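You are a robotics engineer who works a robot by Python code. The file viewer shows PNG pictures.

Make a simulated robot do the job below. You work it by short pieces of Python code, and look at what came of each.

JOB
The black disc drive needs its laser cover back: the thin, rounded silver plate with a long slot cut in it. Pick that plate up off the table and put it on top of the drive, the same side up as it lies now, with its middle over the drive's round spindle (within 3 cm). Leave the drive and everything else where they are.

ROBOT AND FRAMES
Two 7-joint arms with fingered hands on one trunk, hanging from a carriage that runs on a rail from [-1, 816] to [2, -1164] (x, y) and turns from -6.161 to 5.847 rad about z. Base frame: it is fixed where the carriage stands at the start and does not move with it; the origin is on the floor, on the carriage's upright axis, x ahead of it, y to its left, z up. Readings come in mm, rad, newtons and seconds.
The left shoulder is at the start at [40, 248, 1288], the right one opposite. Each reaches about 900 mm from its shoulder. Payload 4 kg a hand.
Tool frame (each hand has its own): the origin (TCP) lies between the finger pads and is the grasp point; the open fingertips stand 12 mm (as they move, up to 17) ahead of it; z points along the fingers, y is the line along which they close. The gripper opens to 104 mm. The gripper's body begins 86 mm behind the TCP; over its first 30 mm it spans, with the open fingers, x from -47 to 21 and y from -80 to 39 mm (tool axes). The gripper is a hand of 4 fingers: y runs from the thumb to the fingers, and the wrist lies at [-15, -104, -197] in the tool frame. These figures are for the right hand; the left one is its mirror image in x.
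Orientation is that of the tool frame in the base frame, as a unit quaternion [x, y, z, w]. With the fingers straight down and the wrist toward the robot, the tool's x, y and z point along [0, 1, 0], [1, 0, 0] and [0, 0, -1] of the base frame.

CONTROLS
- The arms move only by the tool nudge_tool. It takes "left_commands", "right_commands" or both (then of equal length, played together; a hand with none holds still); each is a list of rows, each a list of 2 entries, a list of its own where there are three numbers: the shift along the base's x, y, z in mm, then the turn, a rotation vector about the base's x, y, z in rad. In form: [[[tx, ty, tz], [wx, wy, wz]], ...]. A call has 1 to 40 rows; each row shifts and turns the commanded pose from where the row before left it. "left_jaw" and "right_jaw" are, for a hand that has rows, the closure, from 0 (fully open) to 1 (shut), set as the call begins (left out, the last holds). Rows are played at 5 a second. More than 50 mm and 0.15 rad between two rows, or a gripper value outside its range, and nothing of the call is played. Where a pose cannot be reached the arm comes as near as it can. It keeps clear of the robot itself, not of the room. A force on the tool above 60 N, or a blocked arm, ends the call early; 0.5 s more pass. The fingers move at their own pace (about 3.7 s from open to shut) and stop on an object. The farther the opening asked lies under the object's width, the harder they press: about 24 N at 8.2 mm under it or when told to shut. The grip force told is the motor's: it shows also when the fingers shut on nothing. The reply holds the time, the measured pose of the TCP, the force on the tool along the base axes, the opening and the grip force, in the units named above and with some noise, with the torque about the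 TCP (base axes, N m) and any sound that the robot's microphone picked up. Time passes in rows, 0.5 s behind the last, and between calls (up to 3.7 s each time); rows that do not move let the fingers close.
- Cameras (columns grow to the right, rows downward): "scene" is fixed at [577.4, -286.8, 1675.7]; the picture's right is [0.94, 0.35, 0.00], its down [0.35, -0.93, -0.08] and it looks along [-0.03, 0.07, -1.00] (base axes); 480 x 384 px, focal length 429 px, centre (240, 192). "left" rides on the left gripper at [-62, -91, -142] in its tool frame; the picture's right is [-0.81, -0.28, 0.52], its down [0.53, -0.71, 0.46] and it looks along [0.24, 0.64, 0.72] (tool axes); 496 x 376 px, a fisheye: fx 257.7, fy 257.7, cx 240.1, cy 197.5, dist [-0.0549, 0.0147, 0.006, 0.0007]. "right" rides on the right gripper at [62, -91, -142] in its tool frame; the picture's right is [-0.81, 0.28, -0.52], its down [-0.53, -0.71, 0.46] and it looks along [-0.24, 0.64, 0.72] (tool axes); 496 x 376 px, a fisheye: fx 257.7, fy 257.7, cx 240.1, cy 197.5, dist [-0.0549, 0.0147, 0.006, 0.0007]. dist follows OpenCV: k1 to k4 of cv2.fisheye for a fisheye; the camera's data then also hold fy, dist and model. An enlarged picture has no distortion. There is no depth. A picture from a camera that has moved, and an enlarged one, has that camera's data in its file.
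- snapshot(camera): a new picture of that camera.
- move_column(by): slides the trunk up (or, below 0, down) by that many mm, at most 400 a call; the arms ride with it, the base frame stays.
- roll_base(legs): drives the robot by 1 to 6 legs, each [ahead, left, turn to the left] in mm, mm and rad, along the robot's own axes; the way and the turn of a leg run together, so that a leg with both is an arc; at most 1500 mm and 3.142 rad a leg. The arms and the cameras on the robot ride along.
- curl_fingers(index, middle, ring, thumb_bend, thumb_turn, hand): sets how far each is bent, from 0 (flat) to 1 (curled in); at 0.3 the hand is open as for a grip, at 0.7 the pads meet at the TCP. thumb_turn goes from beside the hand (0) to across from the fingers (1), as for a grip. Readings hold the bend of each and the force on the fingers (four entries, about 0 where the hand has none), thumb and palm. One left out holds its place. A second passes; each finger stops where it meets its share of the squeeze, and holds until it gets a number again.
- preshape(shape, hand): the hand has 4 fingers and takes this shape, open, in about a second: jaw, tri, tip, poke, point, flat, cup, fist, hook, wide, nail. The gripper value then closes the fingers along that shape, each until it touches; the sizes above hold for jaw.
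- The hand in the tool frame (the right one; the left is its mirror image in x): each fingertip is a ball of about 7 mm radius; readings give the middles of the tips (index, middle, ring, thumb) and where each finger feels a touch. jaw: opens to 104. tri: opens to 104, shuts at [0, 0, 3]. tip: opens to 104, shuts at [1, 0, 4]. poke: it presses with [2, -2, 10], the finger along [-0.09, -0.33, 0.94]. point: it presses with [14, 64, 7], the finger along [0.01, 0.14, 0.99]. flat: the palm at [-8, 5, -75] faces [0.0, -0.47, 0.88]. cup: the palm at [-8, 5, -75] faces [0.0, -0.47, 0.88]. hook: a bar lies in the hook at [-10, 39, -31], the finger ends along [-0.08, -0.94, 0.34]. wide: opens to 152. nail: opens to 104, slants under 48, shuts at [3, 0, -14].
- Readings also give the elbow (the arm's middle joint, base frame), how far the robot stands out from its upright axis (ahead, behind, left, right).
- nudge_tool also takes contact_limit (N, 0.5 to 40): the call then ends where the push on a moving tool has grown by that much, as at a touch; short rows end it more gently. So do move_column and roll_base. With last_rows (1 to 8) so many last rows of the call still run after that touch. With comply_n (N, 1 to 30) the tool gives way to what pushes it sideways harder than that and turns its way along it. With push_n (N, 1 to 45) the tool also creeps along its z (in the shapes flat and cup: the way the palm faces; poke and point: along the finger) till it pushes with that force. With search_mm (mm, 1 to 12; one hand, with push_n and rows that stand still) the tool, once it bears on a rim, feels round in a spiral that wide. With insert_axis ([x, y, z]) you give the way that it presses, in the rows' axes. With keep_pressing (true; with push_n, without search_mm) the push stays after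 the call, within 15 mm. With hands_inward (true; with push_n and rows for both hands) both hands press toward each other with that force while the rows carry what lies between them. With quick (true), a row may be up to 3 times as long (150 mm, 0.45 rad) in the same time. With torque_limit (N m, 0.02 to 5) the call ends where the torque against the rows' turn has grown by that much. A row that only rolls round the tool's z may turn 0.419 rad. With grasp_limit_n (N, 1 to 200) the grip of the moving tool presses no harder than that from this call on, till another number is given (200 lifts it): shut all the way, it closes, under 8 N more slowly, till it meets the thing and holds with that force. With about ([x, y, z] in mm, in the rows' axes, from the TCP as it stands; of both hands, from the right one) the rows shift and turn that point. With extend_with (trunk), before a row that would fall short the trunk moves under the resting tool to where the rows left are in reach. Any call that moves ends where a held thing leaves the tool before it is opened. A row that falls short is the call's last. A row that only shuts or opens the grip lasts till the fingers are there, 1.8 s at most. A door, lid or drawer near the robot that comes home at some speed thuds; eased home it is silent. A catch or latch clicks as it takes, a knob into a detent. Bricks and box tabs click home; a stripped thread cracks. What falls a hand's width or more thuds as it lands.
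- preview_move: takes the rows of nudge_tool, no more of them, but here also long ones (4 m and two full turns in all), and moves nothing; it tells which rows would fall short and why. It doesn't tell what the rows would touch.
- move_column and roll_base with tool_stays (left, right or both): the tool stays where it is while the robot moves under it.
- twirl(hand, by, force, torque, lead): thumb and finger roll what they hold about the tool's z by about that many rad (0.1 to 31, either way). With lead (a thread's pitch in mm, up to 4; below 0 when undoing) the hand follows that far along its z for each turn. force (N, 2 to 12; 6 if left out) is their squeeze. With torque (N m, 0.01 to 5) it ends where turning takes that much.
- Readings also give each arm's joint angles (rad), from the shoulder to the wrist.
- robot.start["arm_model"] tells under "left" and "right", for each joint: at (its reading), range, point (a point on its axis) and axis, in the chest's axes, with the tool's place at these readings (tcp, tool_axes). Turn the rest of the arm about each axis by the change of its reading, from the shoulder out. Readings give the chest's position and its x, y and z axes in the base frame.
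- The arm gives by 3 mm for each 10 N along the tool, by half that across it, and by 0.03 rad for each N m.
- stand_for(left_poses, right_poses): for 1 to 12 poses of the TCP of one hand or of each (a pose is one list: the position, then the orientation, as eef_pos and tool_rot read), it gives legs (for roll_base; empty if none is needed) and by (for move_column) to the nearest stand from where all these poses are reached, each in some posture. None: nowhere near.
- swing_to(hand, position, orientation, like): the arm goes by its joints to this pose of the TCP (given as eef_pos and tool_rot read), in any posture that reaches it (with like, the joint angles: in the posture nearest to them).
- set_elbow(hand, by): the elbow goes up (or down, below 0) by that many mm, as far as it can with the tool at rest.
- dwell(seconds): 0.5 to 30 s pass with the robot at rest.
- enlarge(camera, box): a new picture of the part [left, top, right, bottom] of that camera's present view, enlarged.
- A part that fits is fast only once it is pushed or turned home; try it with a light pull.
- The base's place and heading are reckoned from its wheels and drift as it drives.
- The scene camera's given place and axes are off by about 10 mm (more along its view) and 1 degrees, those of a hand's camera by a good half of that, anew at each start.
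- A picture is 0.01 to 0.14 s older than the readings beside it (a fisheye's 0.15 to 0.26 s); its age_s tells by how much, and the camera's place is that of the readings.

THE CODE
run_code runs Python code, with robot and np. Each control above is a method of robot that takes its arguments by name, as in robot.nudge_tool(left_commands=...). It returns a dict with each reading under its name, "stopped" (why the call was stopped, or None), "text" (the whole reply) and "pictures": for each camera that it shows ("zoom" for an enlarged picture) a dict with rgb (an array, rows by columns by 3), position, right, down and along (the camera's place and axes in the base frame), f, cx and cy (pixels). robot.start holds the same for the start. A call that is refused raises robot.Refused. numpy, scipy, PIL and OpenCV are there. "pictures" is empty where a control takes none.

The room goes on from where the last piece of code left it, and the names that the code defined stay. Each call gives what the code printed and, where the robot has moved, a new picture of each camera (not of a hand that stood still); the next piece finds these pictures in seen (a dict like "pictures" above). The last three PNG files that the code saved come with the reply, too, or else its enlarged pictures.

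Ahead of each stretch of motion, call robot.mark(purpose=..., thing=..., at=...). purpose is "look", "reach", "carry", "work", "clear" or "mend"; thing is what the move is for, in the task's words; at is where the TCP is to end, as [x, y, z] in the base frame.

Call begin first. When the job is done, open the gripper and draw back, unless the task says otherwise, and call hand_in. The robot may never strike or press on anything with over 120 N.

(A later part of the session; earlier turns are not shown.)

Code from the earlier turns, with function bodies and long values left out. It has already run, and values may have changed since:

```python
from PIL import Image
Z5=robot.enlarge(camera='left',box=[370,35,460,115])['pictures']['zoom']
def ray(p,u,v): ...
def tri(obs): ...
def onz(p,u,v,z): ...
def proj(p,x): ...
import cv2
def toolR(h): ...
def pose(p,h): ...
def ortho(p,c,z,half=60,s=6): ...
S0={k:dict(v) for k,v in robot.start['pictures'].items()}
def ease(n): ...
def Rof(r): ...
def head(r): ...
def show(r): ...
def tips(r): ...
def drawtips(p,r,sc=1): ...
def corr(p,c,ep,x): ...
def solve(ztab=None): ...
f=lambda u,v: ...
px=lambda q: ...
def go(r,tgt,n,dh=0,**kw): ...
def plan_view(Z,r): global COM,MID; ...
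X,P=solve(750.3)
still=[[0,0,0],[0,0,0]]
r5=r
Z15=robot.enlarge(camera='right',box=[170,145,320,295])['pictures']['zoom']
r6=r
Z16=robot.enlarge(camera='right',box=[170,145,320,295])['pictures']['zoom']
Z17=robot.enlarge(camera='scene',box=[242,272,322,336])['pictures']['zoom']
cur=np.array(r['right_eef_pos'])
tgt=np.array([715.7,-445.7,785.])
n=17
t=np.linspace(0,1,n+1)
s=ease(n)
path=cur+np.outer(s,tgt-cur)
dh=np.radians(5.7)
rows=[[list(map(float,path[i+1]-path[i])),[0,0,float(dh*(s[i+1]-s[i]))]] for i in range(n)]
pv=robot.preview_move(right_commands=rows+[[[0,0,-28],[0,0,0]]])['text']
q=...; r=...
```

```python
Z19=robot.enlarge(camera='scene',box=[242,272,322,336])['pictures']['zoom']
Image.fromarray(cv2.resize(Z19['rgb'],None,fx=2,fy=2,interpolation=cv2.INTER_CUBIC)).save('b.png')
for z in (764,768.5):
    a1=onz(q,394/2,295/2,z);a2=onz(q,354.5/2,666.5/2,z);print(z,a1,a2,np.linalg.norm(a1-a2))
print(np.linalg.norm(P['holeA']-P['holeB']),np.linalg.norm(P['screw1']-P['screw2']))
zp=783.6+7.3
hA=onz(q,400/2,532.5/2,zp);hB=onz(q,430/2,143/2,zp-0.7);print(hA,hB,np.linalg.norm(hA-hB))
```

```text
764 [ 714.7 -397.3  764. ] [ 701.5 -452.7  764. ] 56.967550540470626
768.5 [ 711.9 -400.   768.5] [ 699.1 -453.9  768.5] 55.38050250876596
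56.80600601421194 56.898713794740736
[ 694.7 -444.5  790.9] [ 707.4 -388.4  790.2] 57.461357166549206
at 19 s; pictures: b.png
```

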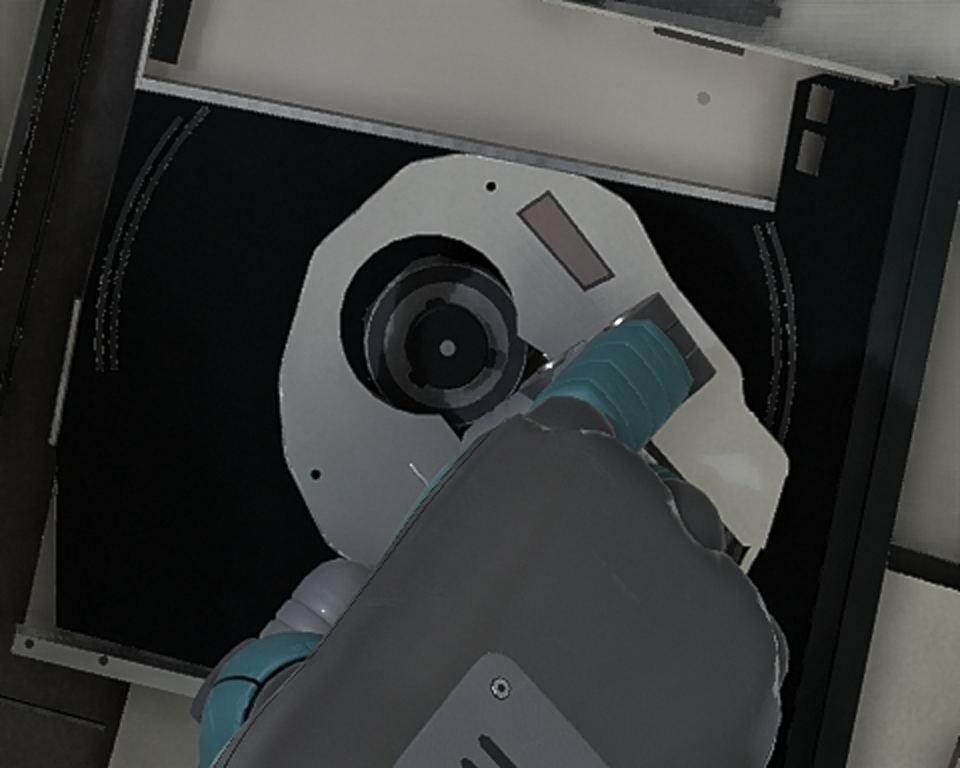

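```python
robot.mark(purpose='carry',thing='laser cover plate',at=[716,-449.5,758])
rows=[[[0.3,-1.1,-5],[0,0,0]]]*3+[[[0,0,-3.5],[0,0,0]],[[0,0,-2],[0,0,0]]]+[[[0,0,-1],[0,0,0]]]*8
r=robot.nudge_tool(right_commands=rows,contact_limit=1.5);show(r);r8=r
Z20=robot.enlarge(camera='right',box=[160,145,320,305])['pictures']['zoom']
Z21=robot.enlarge(camera='scene',box=[242,272,322,336])['pictures']['zoom']
Image.fromarray(cv2.resize(Z20['rgb'],None,fx=2,fy=2,interpolation=cv2.INTER_CUBIC)).save('a.png')
Image.fromarray(cv2.resize(Z21['rgb'],None,fx=2,fy=2,interpolation=cv2.INTER_CUBIC)).save('b.png')
```

```text
stopped: stopped in row 11 (right hand): the force on the tool changed by as much as was asked; the commanded pose now lies on the row's line, as far along as the tool got
t: 21.5
right_eef_pos: [716.7, -448.0, 760.1]
right_tool_rot: [0.243, 0.97, -0.001, 0.003]
right_wrist_force: [-0.2, 0.4, -0.3]
right_moment: [0.01, 0.01, -0.01]
right_width: 20.6
right_grip_force: 5.2
right_shape: nail
right_bend: [0.72, 0.99, 1.0, 0.5, 1.0]
right_finger forces: [5.3, 0.0, 0.0, 0.0, 4.9, 0.1]
right_fingertips: [[3.6, 17.5, -13.1], [-8.5, -3.0, -57.4], [-25.0, -5.6, -63.5], [2.8, -19.0, -15.5]]
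right_touch: [[1.2, 14.4, -7.7], -, -, [-0.7, -14.1, -7.1]]
right_joint angles: [0.195, 0.998, -0.394, 0.991, 1.815, -0.796, -1.211]
right_elbow: [365.2, -597.7, 1113.0]
right joints allow a turn about the tool's z of: [0.349, -0.524]
trunk travel left (down, up): [-410.0, 353.0]
robot x, y, heading: [4.1, -224.2, 0.574]
chest position: [-0.3, -224.4, 1288.0]
stopped in row 11 (right hand): the force on the tool changed by as much as was asked; the commanded pose now lies on the row's line, as far along as the tool got
at 21 s; pictures: scene, right, a.png, b.png
```

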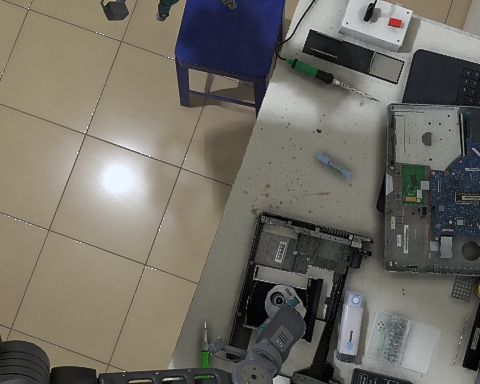

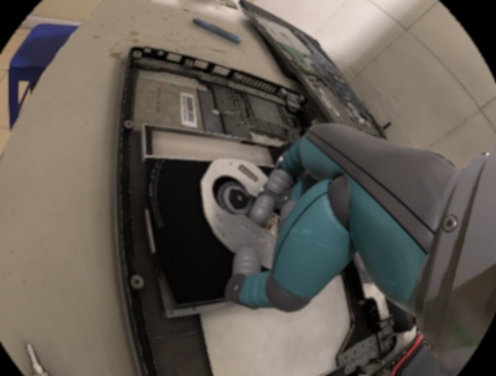

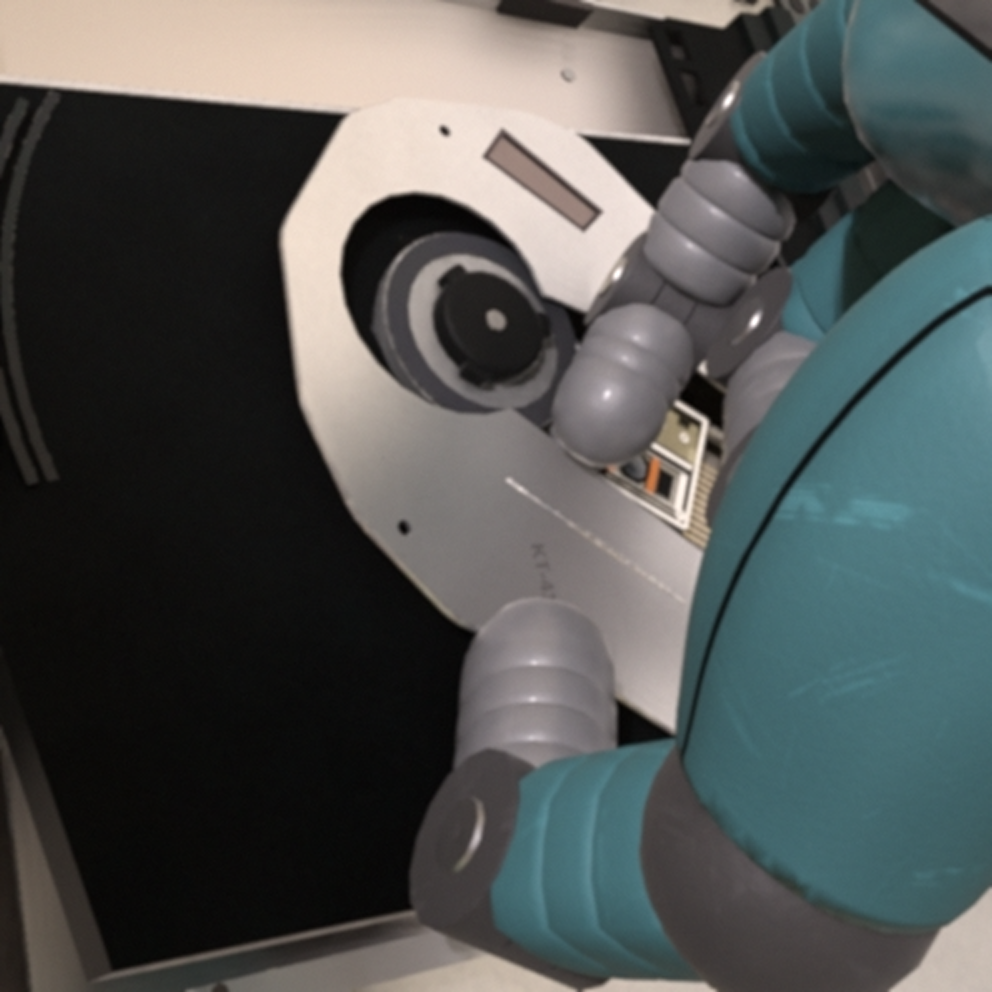

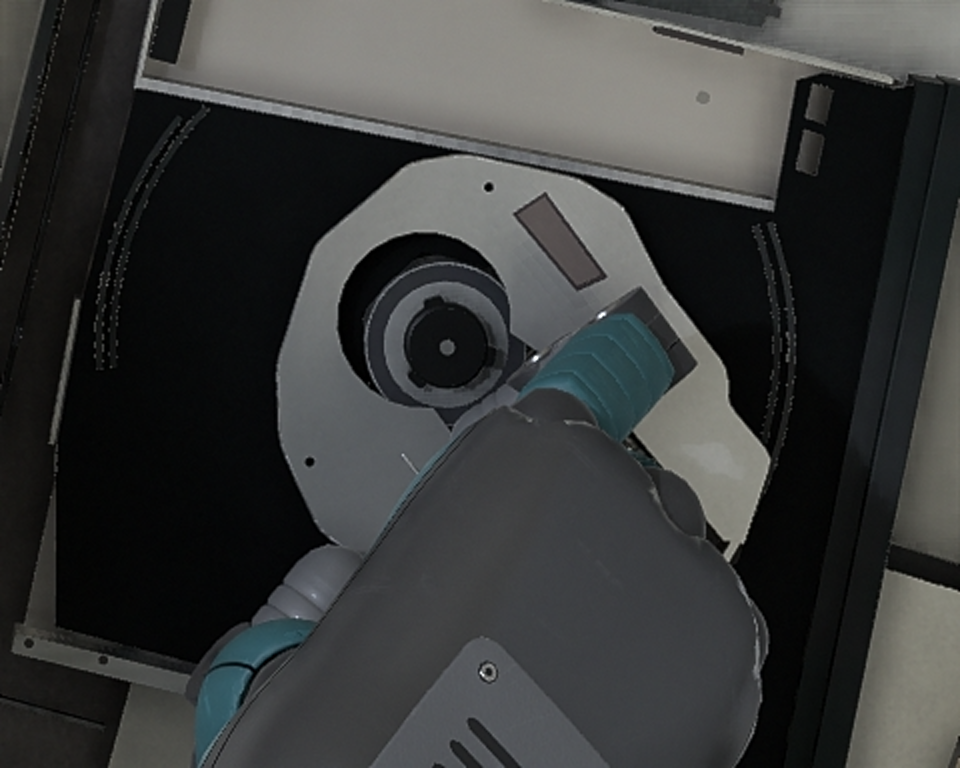

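```python
robot.mark(purpose='clear',thing='laser cover plate',at=[620,-470,900])
r=robot.nudge_tool(right_commands=[still],right_jaw=1-32/104);show(r)
ff=r['right_finger forces']
if r['right_width']>28 and max(ff)<2.5:
    r=robot.nudge_tool(right_commands=[[[0,0,d],[0,0,0]] for d in (4,8,12,12)]);show(r)
r9=r
Z22=robot.enlarge(camera='right',box=[140,160,300,320])['pictures']['zoom']
Z23=robot.enlarge(camera='scene',box=[242,272,322,336])['pictures']['zoom']
Image.fromarray(cv2.resize(Z22['rgb'],None,fx=2,fy=2,interpolation=cv2.INTER_CUBIC)).save('a.png')
Image.fromarray(cv2.resize(Z23['rgb'],None,fx=2,fy=2,interpolation=cv2.INTER_CUBIC)).save('b.png')
```

```text
stopped: None
t: 22.8
right_eef_pos: [716.6, -448.0, 760.1]
right_tool_rot: [0.243, 0.97, -0.001, 0.003]
right_wrist_force: [-0.2, -0.6, -0.3]
right_mean force: [-0.05, -0.35, 0.04]
right_moment: [0.0, 0.01, -0.01]
right_width: 31.7
right_grip_force: 0.1
right_shape: nail
right_bend: [0.69, 0.93, 0.96, 0.5, 1.0]
right_finger forces: [0.0, 0.0, 0.1, 0.0, 0.1, 0.0]
right_fingertips: [[1.7, 24.6, -13.0], [-8.4, -5.0, -47.1], [-24.9, -7.2, -56.1], [2.2, -25.3, -14.4]]
right_joint angles: [0.195, 0.998, -0.394, 0.991, 1.813, -0.796, -1.211]
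right_elbow: [365.2, -597.7, 1113.0]
right joints allow a turn about the tool's z of: [0.349, -0.524]
trunk travel left (down, up): [-410.0, 353.0]
robot x, y, heading: [4.1, -224.2, 0.574]
chest position: [-0.3, -224.4, 1288.0]
stopped: None
t: 24.0
right_eef_pos: [716.3, -449.7, 795.1]
right_tool_rot: [0.243, 0.97, -0.002, 0.004]
right_wrist_force: [-0.4, 0.8, 0.0]
right_moment: [0.03, 0.01, 0.0]
right_width: 31.9
right_grip_force: 0.0
right_shape: nail
right_bend: [0.69, 0.93, 0.95, 0.5, 1.0]
right_finger forces: [0.1, 0.1, 0.0, 0.0, 0.0, 0.0]
right_fingertips: [[1.7, 24.6, -13.0], [-8.4, -5.0, -47.1], [-24.9, -7.2, -56.1], [2.2, -25.3, -14.4]]
right_joint angles: [0.14, 1.087, -0.368, 1.115, 1.82, -0.796, -1.119]
right_elbow: [366.2, -619.6, 1134.8]
right joints allow a turn about the tool's z of: [0.349, -0.698]
trunk travel left (down, up): [-410.0, 353.0]
robot x, y, heading: [4.1, -224.2, 0.574]
chest position: [-0.3, -224.4, 1288.0]
at 24 s; pictures: scene, right, a.png, b.png
```

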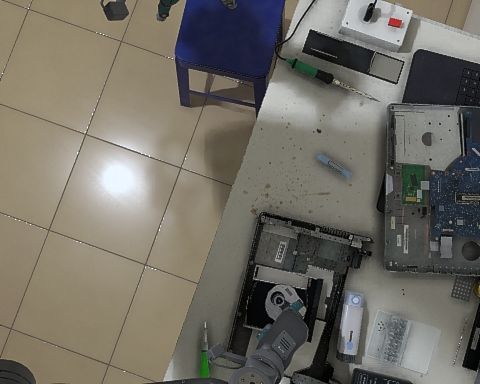

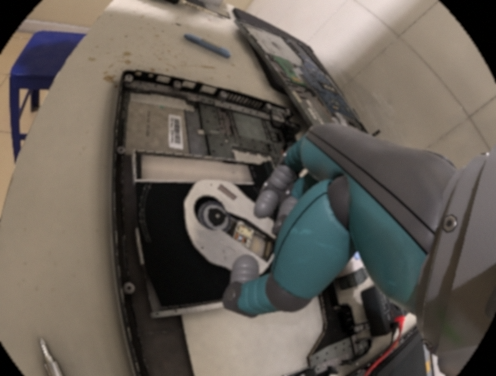

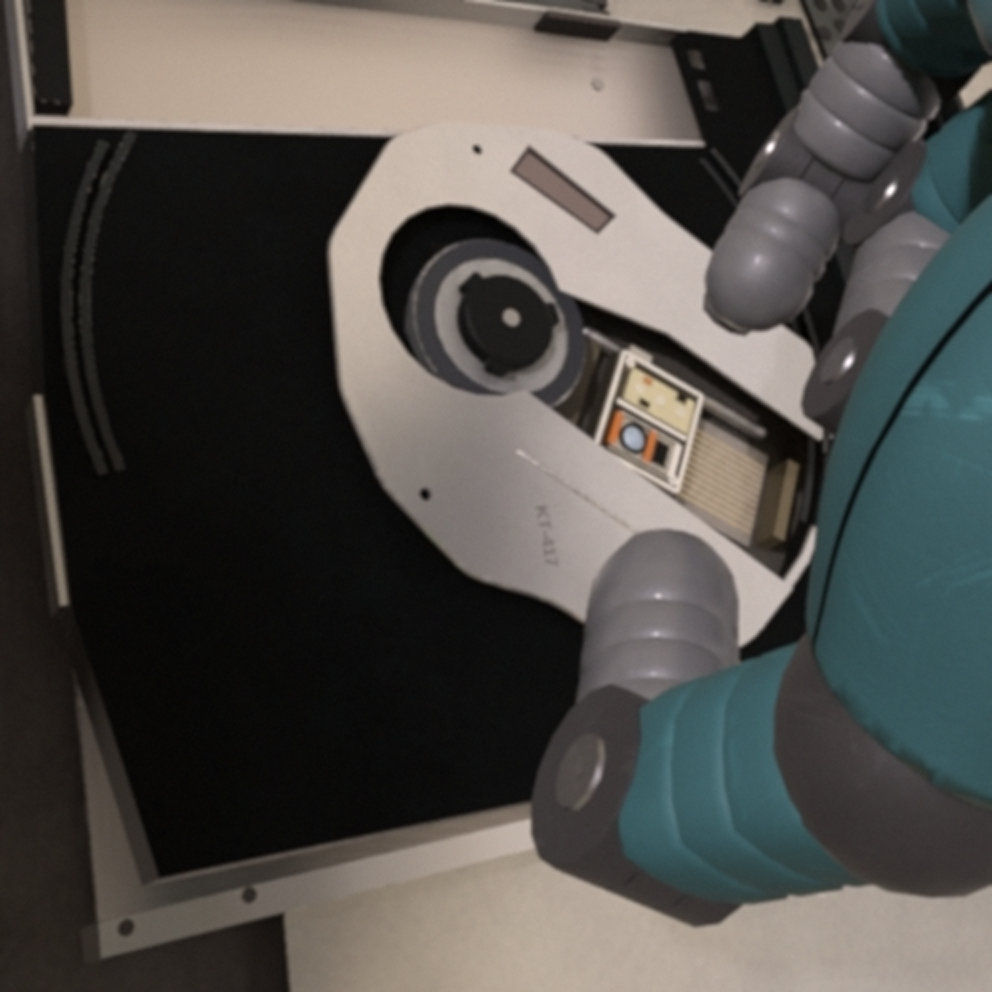

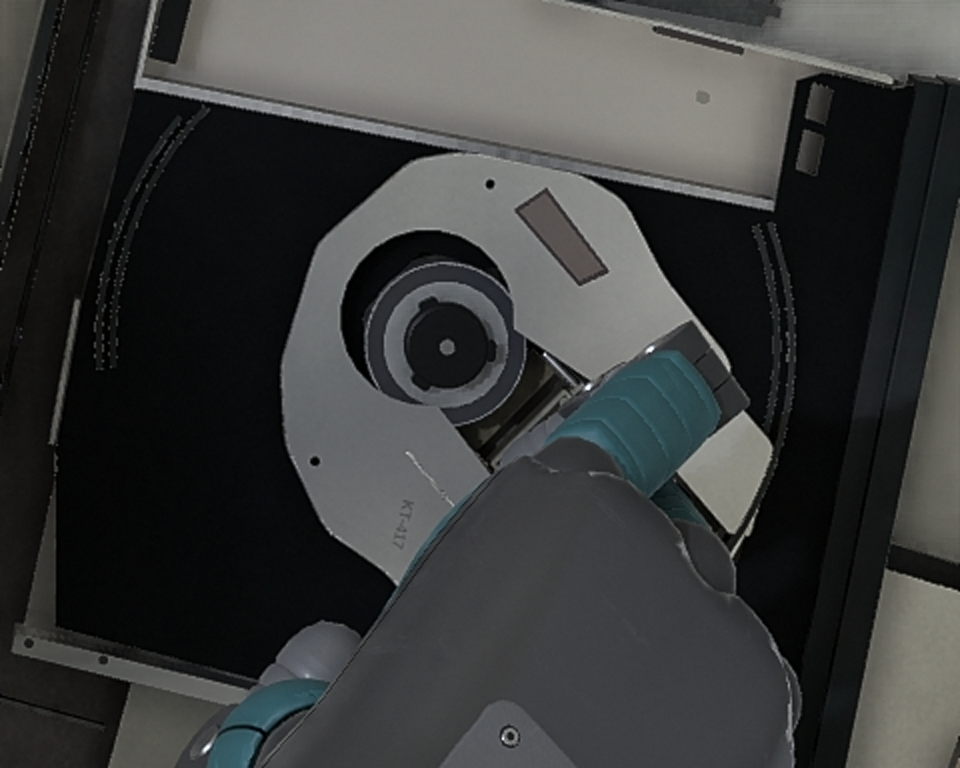

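```python
robot.mark(purpose='clear',thing='laser cover plate',at=[590,-440,920])
cur=np.array(r['right_eef_pos']);tgt=np.array([590,-440,920.]);n=9;s=ease(n)
path=cur+np.outer(s**1.3,tgt-cur);path[:,2]=cur[2]+(tgt-cur)[2]*s**0.8
rows=[[list(map(float,path[i+1]-path[i])),[0,0,float(-0.3*(s[i+1]-s[i]))]] for i in range(n)]
pv=robot.preview_move(right_commands=rows)['text'];print(pv)
if pv.startswith('every row'):
    r=robot.nudge_tool(right_commands=rows,right_jaw=0);show(r)
Z24=robot.enlarge(camera='scene',box=[242,272,322,336])['pictures']['zoom']
Image.fromarray(cv2.resize(Z24['rgb'],None,fx=2,fy=2,interpolation=cv2.INTER_CUBIC)).save('b.png')
now=robot.snapshot(camera='scene')['pictures']['scene']['rgb']
Image.fromarray(cv2.resize(np.hstack([S0['scene']['rgb'][:,160:],now[:,160:]]),None,fx=2.3,fy=2.3,interpolation=cv2.INTER_CUBIC)).save('c.png')
```

```text
every row is in reach
right fingertips at the last pose, as now bent (base frame): [[606.0, -421.0, 934.0], [594.0, -448.0, 968.0], [603.0, -462.0, 977.0], [571.0, -455.0, 936.0]]
stopped: None
t: 26.2
right_eef_pos: [591.4, -440.0, 921.0]
right_tool_rot: [0.388, 0.922, 0.0, 0.0]
right_wrist_force: [0.0, -0.6, 0.6]
right_moment: [0.01, 0.0, -0.02]
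right_width: 99.4
right_grip_force: 0.1
right_shape: nail
right_bend: [0.3, 0.93, 0.95, 0.33, 0.97]
right_finger forces: [0.0, 0.0, 0.0, 0.1, 0.0, 0.0]
right_fingertips: [[-0.1, 57.8, 2.1], [-8.4, -5.0, -47.1], [-24.9, -7.2, -56.1], [0.6, -59.7, 1.8]]
right_joint angles: [-0.047, 1.99, -0.817, 2.019, 2.559, 0.014, -0.866]
right_elbow: [360.3, -655.1, 1400.9]
right joints allow a turn about the tool's z of: [0.524, -3.142]
trunk travel left (down, up): [-410.0, 353.0]
robot x, y, heading: [4.1, -224.2, 0.574]
chest position: [-0.4, -224.4, 1287.9]
at 26 s; pictures: scene, right, b.png, c.png
```

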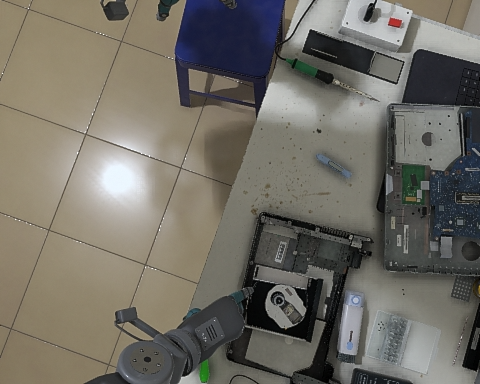

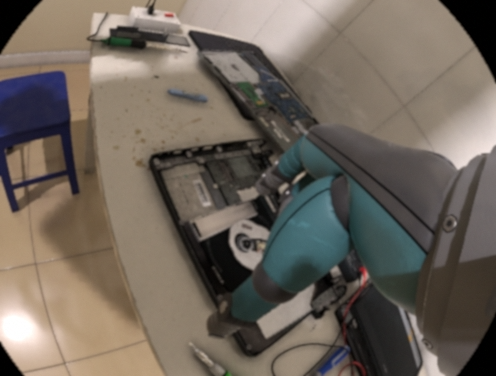

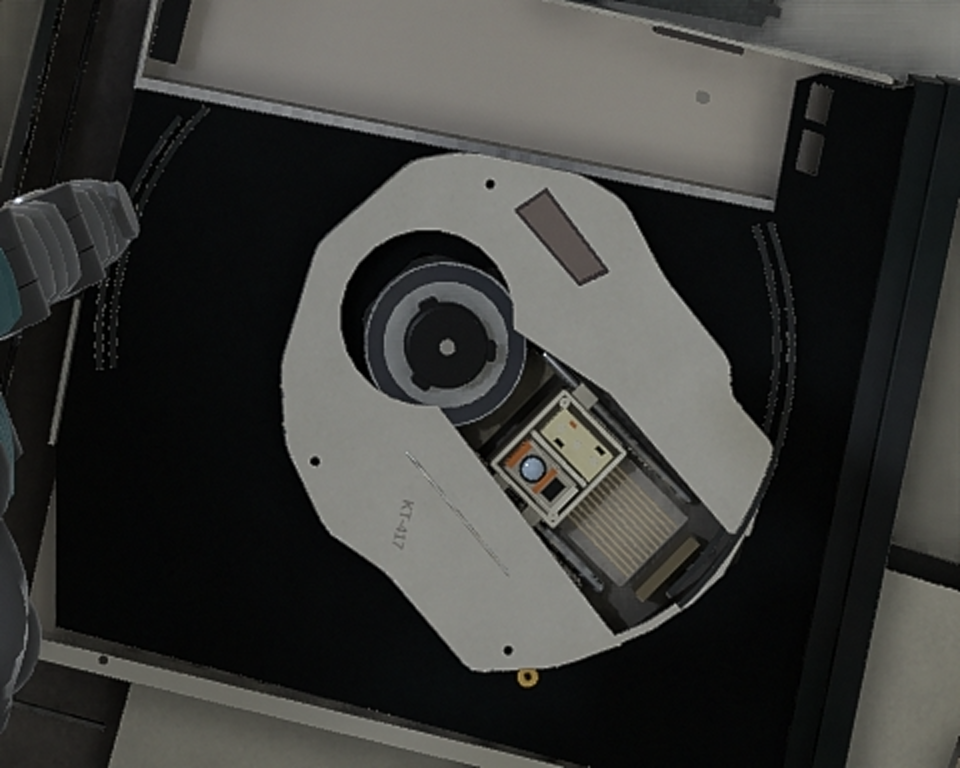

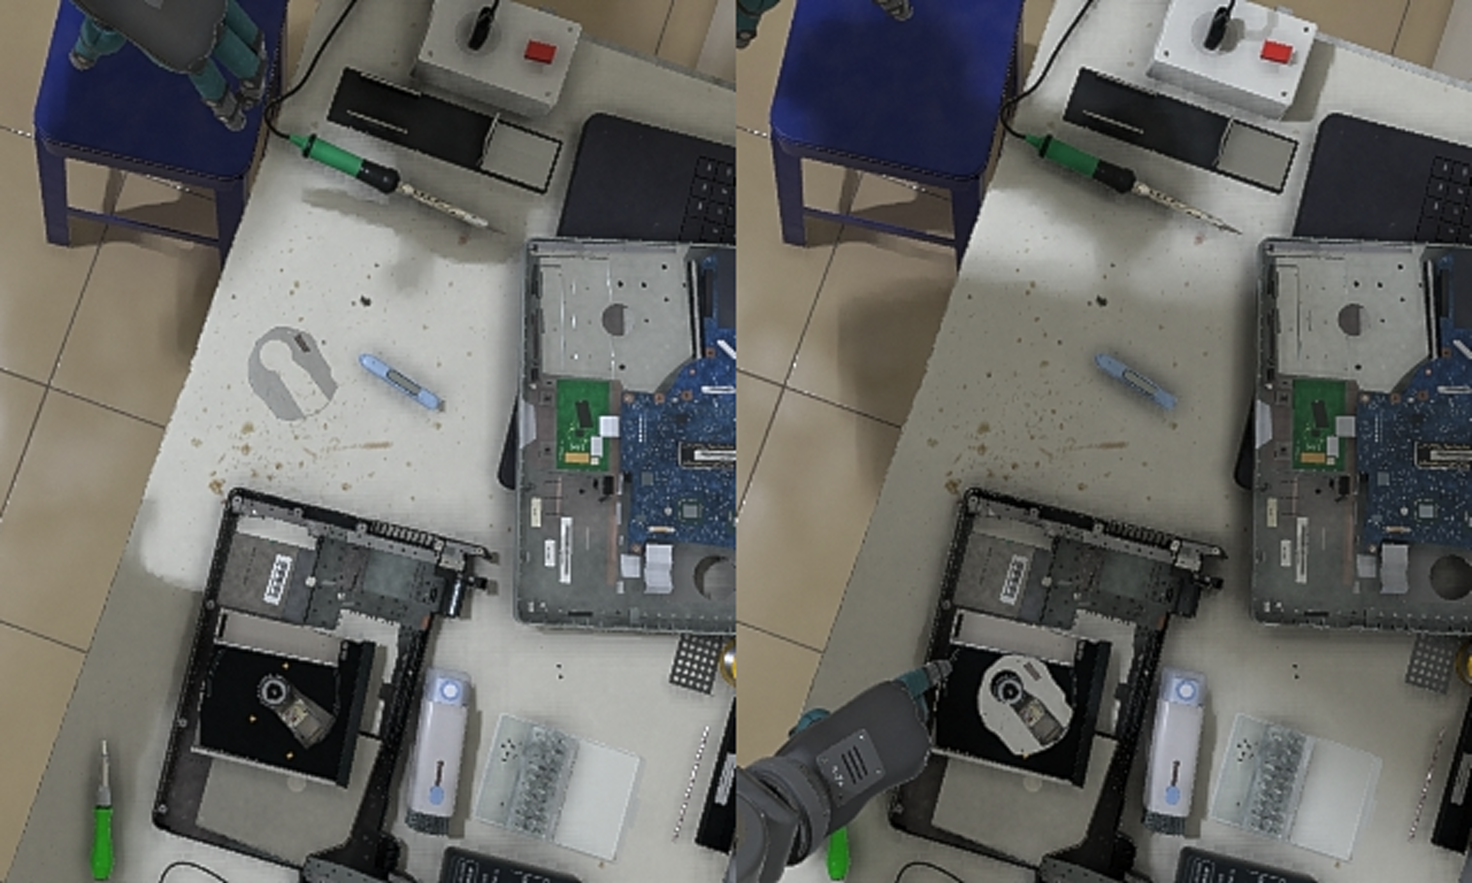

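```python
ol=np.array([(470,153),(580,178),(627,202),(665,280),(730,362),(733,398),(772,445),(747,535),(690,600),(615,645),(530,669),(472,669),(390,575),(330,533),(287,455),(281,360),(316,246),(410,162)],np.float32)
mm=cv2.moments(ol);u,v=mm['m10']/mm['m00'],mm['m01']/mm['m00']
qs=corr(Z24,'s',1,X)
a=onz(qs,u/2,v/2,766);b=onz(qs,447/2,347/2,770);print(a,b,np.linalg.norm((a-b)[:2]))
```

```text
[ 725. -426.  766.] [ 709.5 -419.   770. ] 16.99901447909055
at 26 s; pictures: none, as the robot has not moved
```

Request:
hand_in()

```text
Handed in.
```

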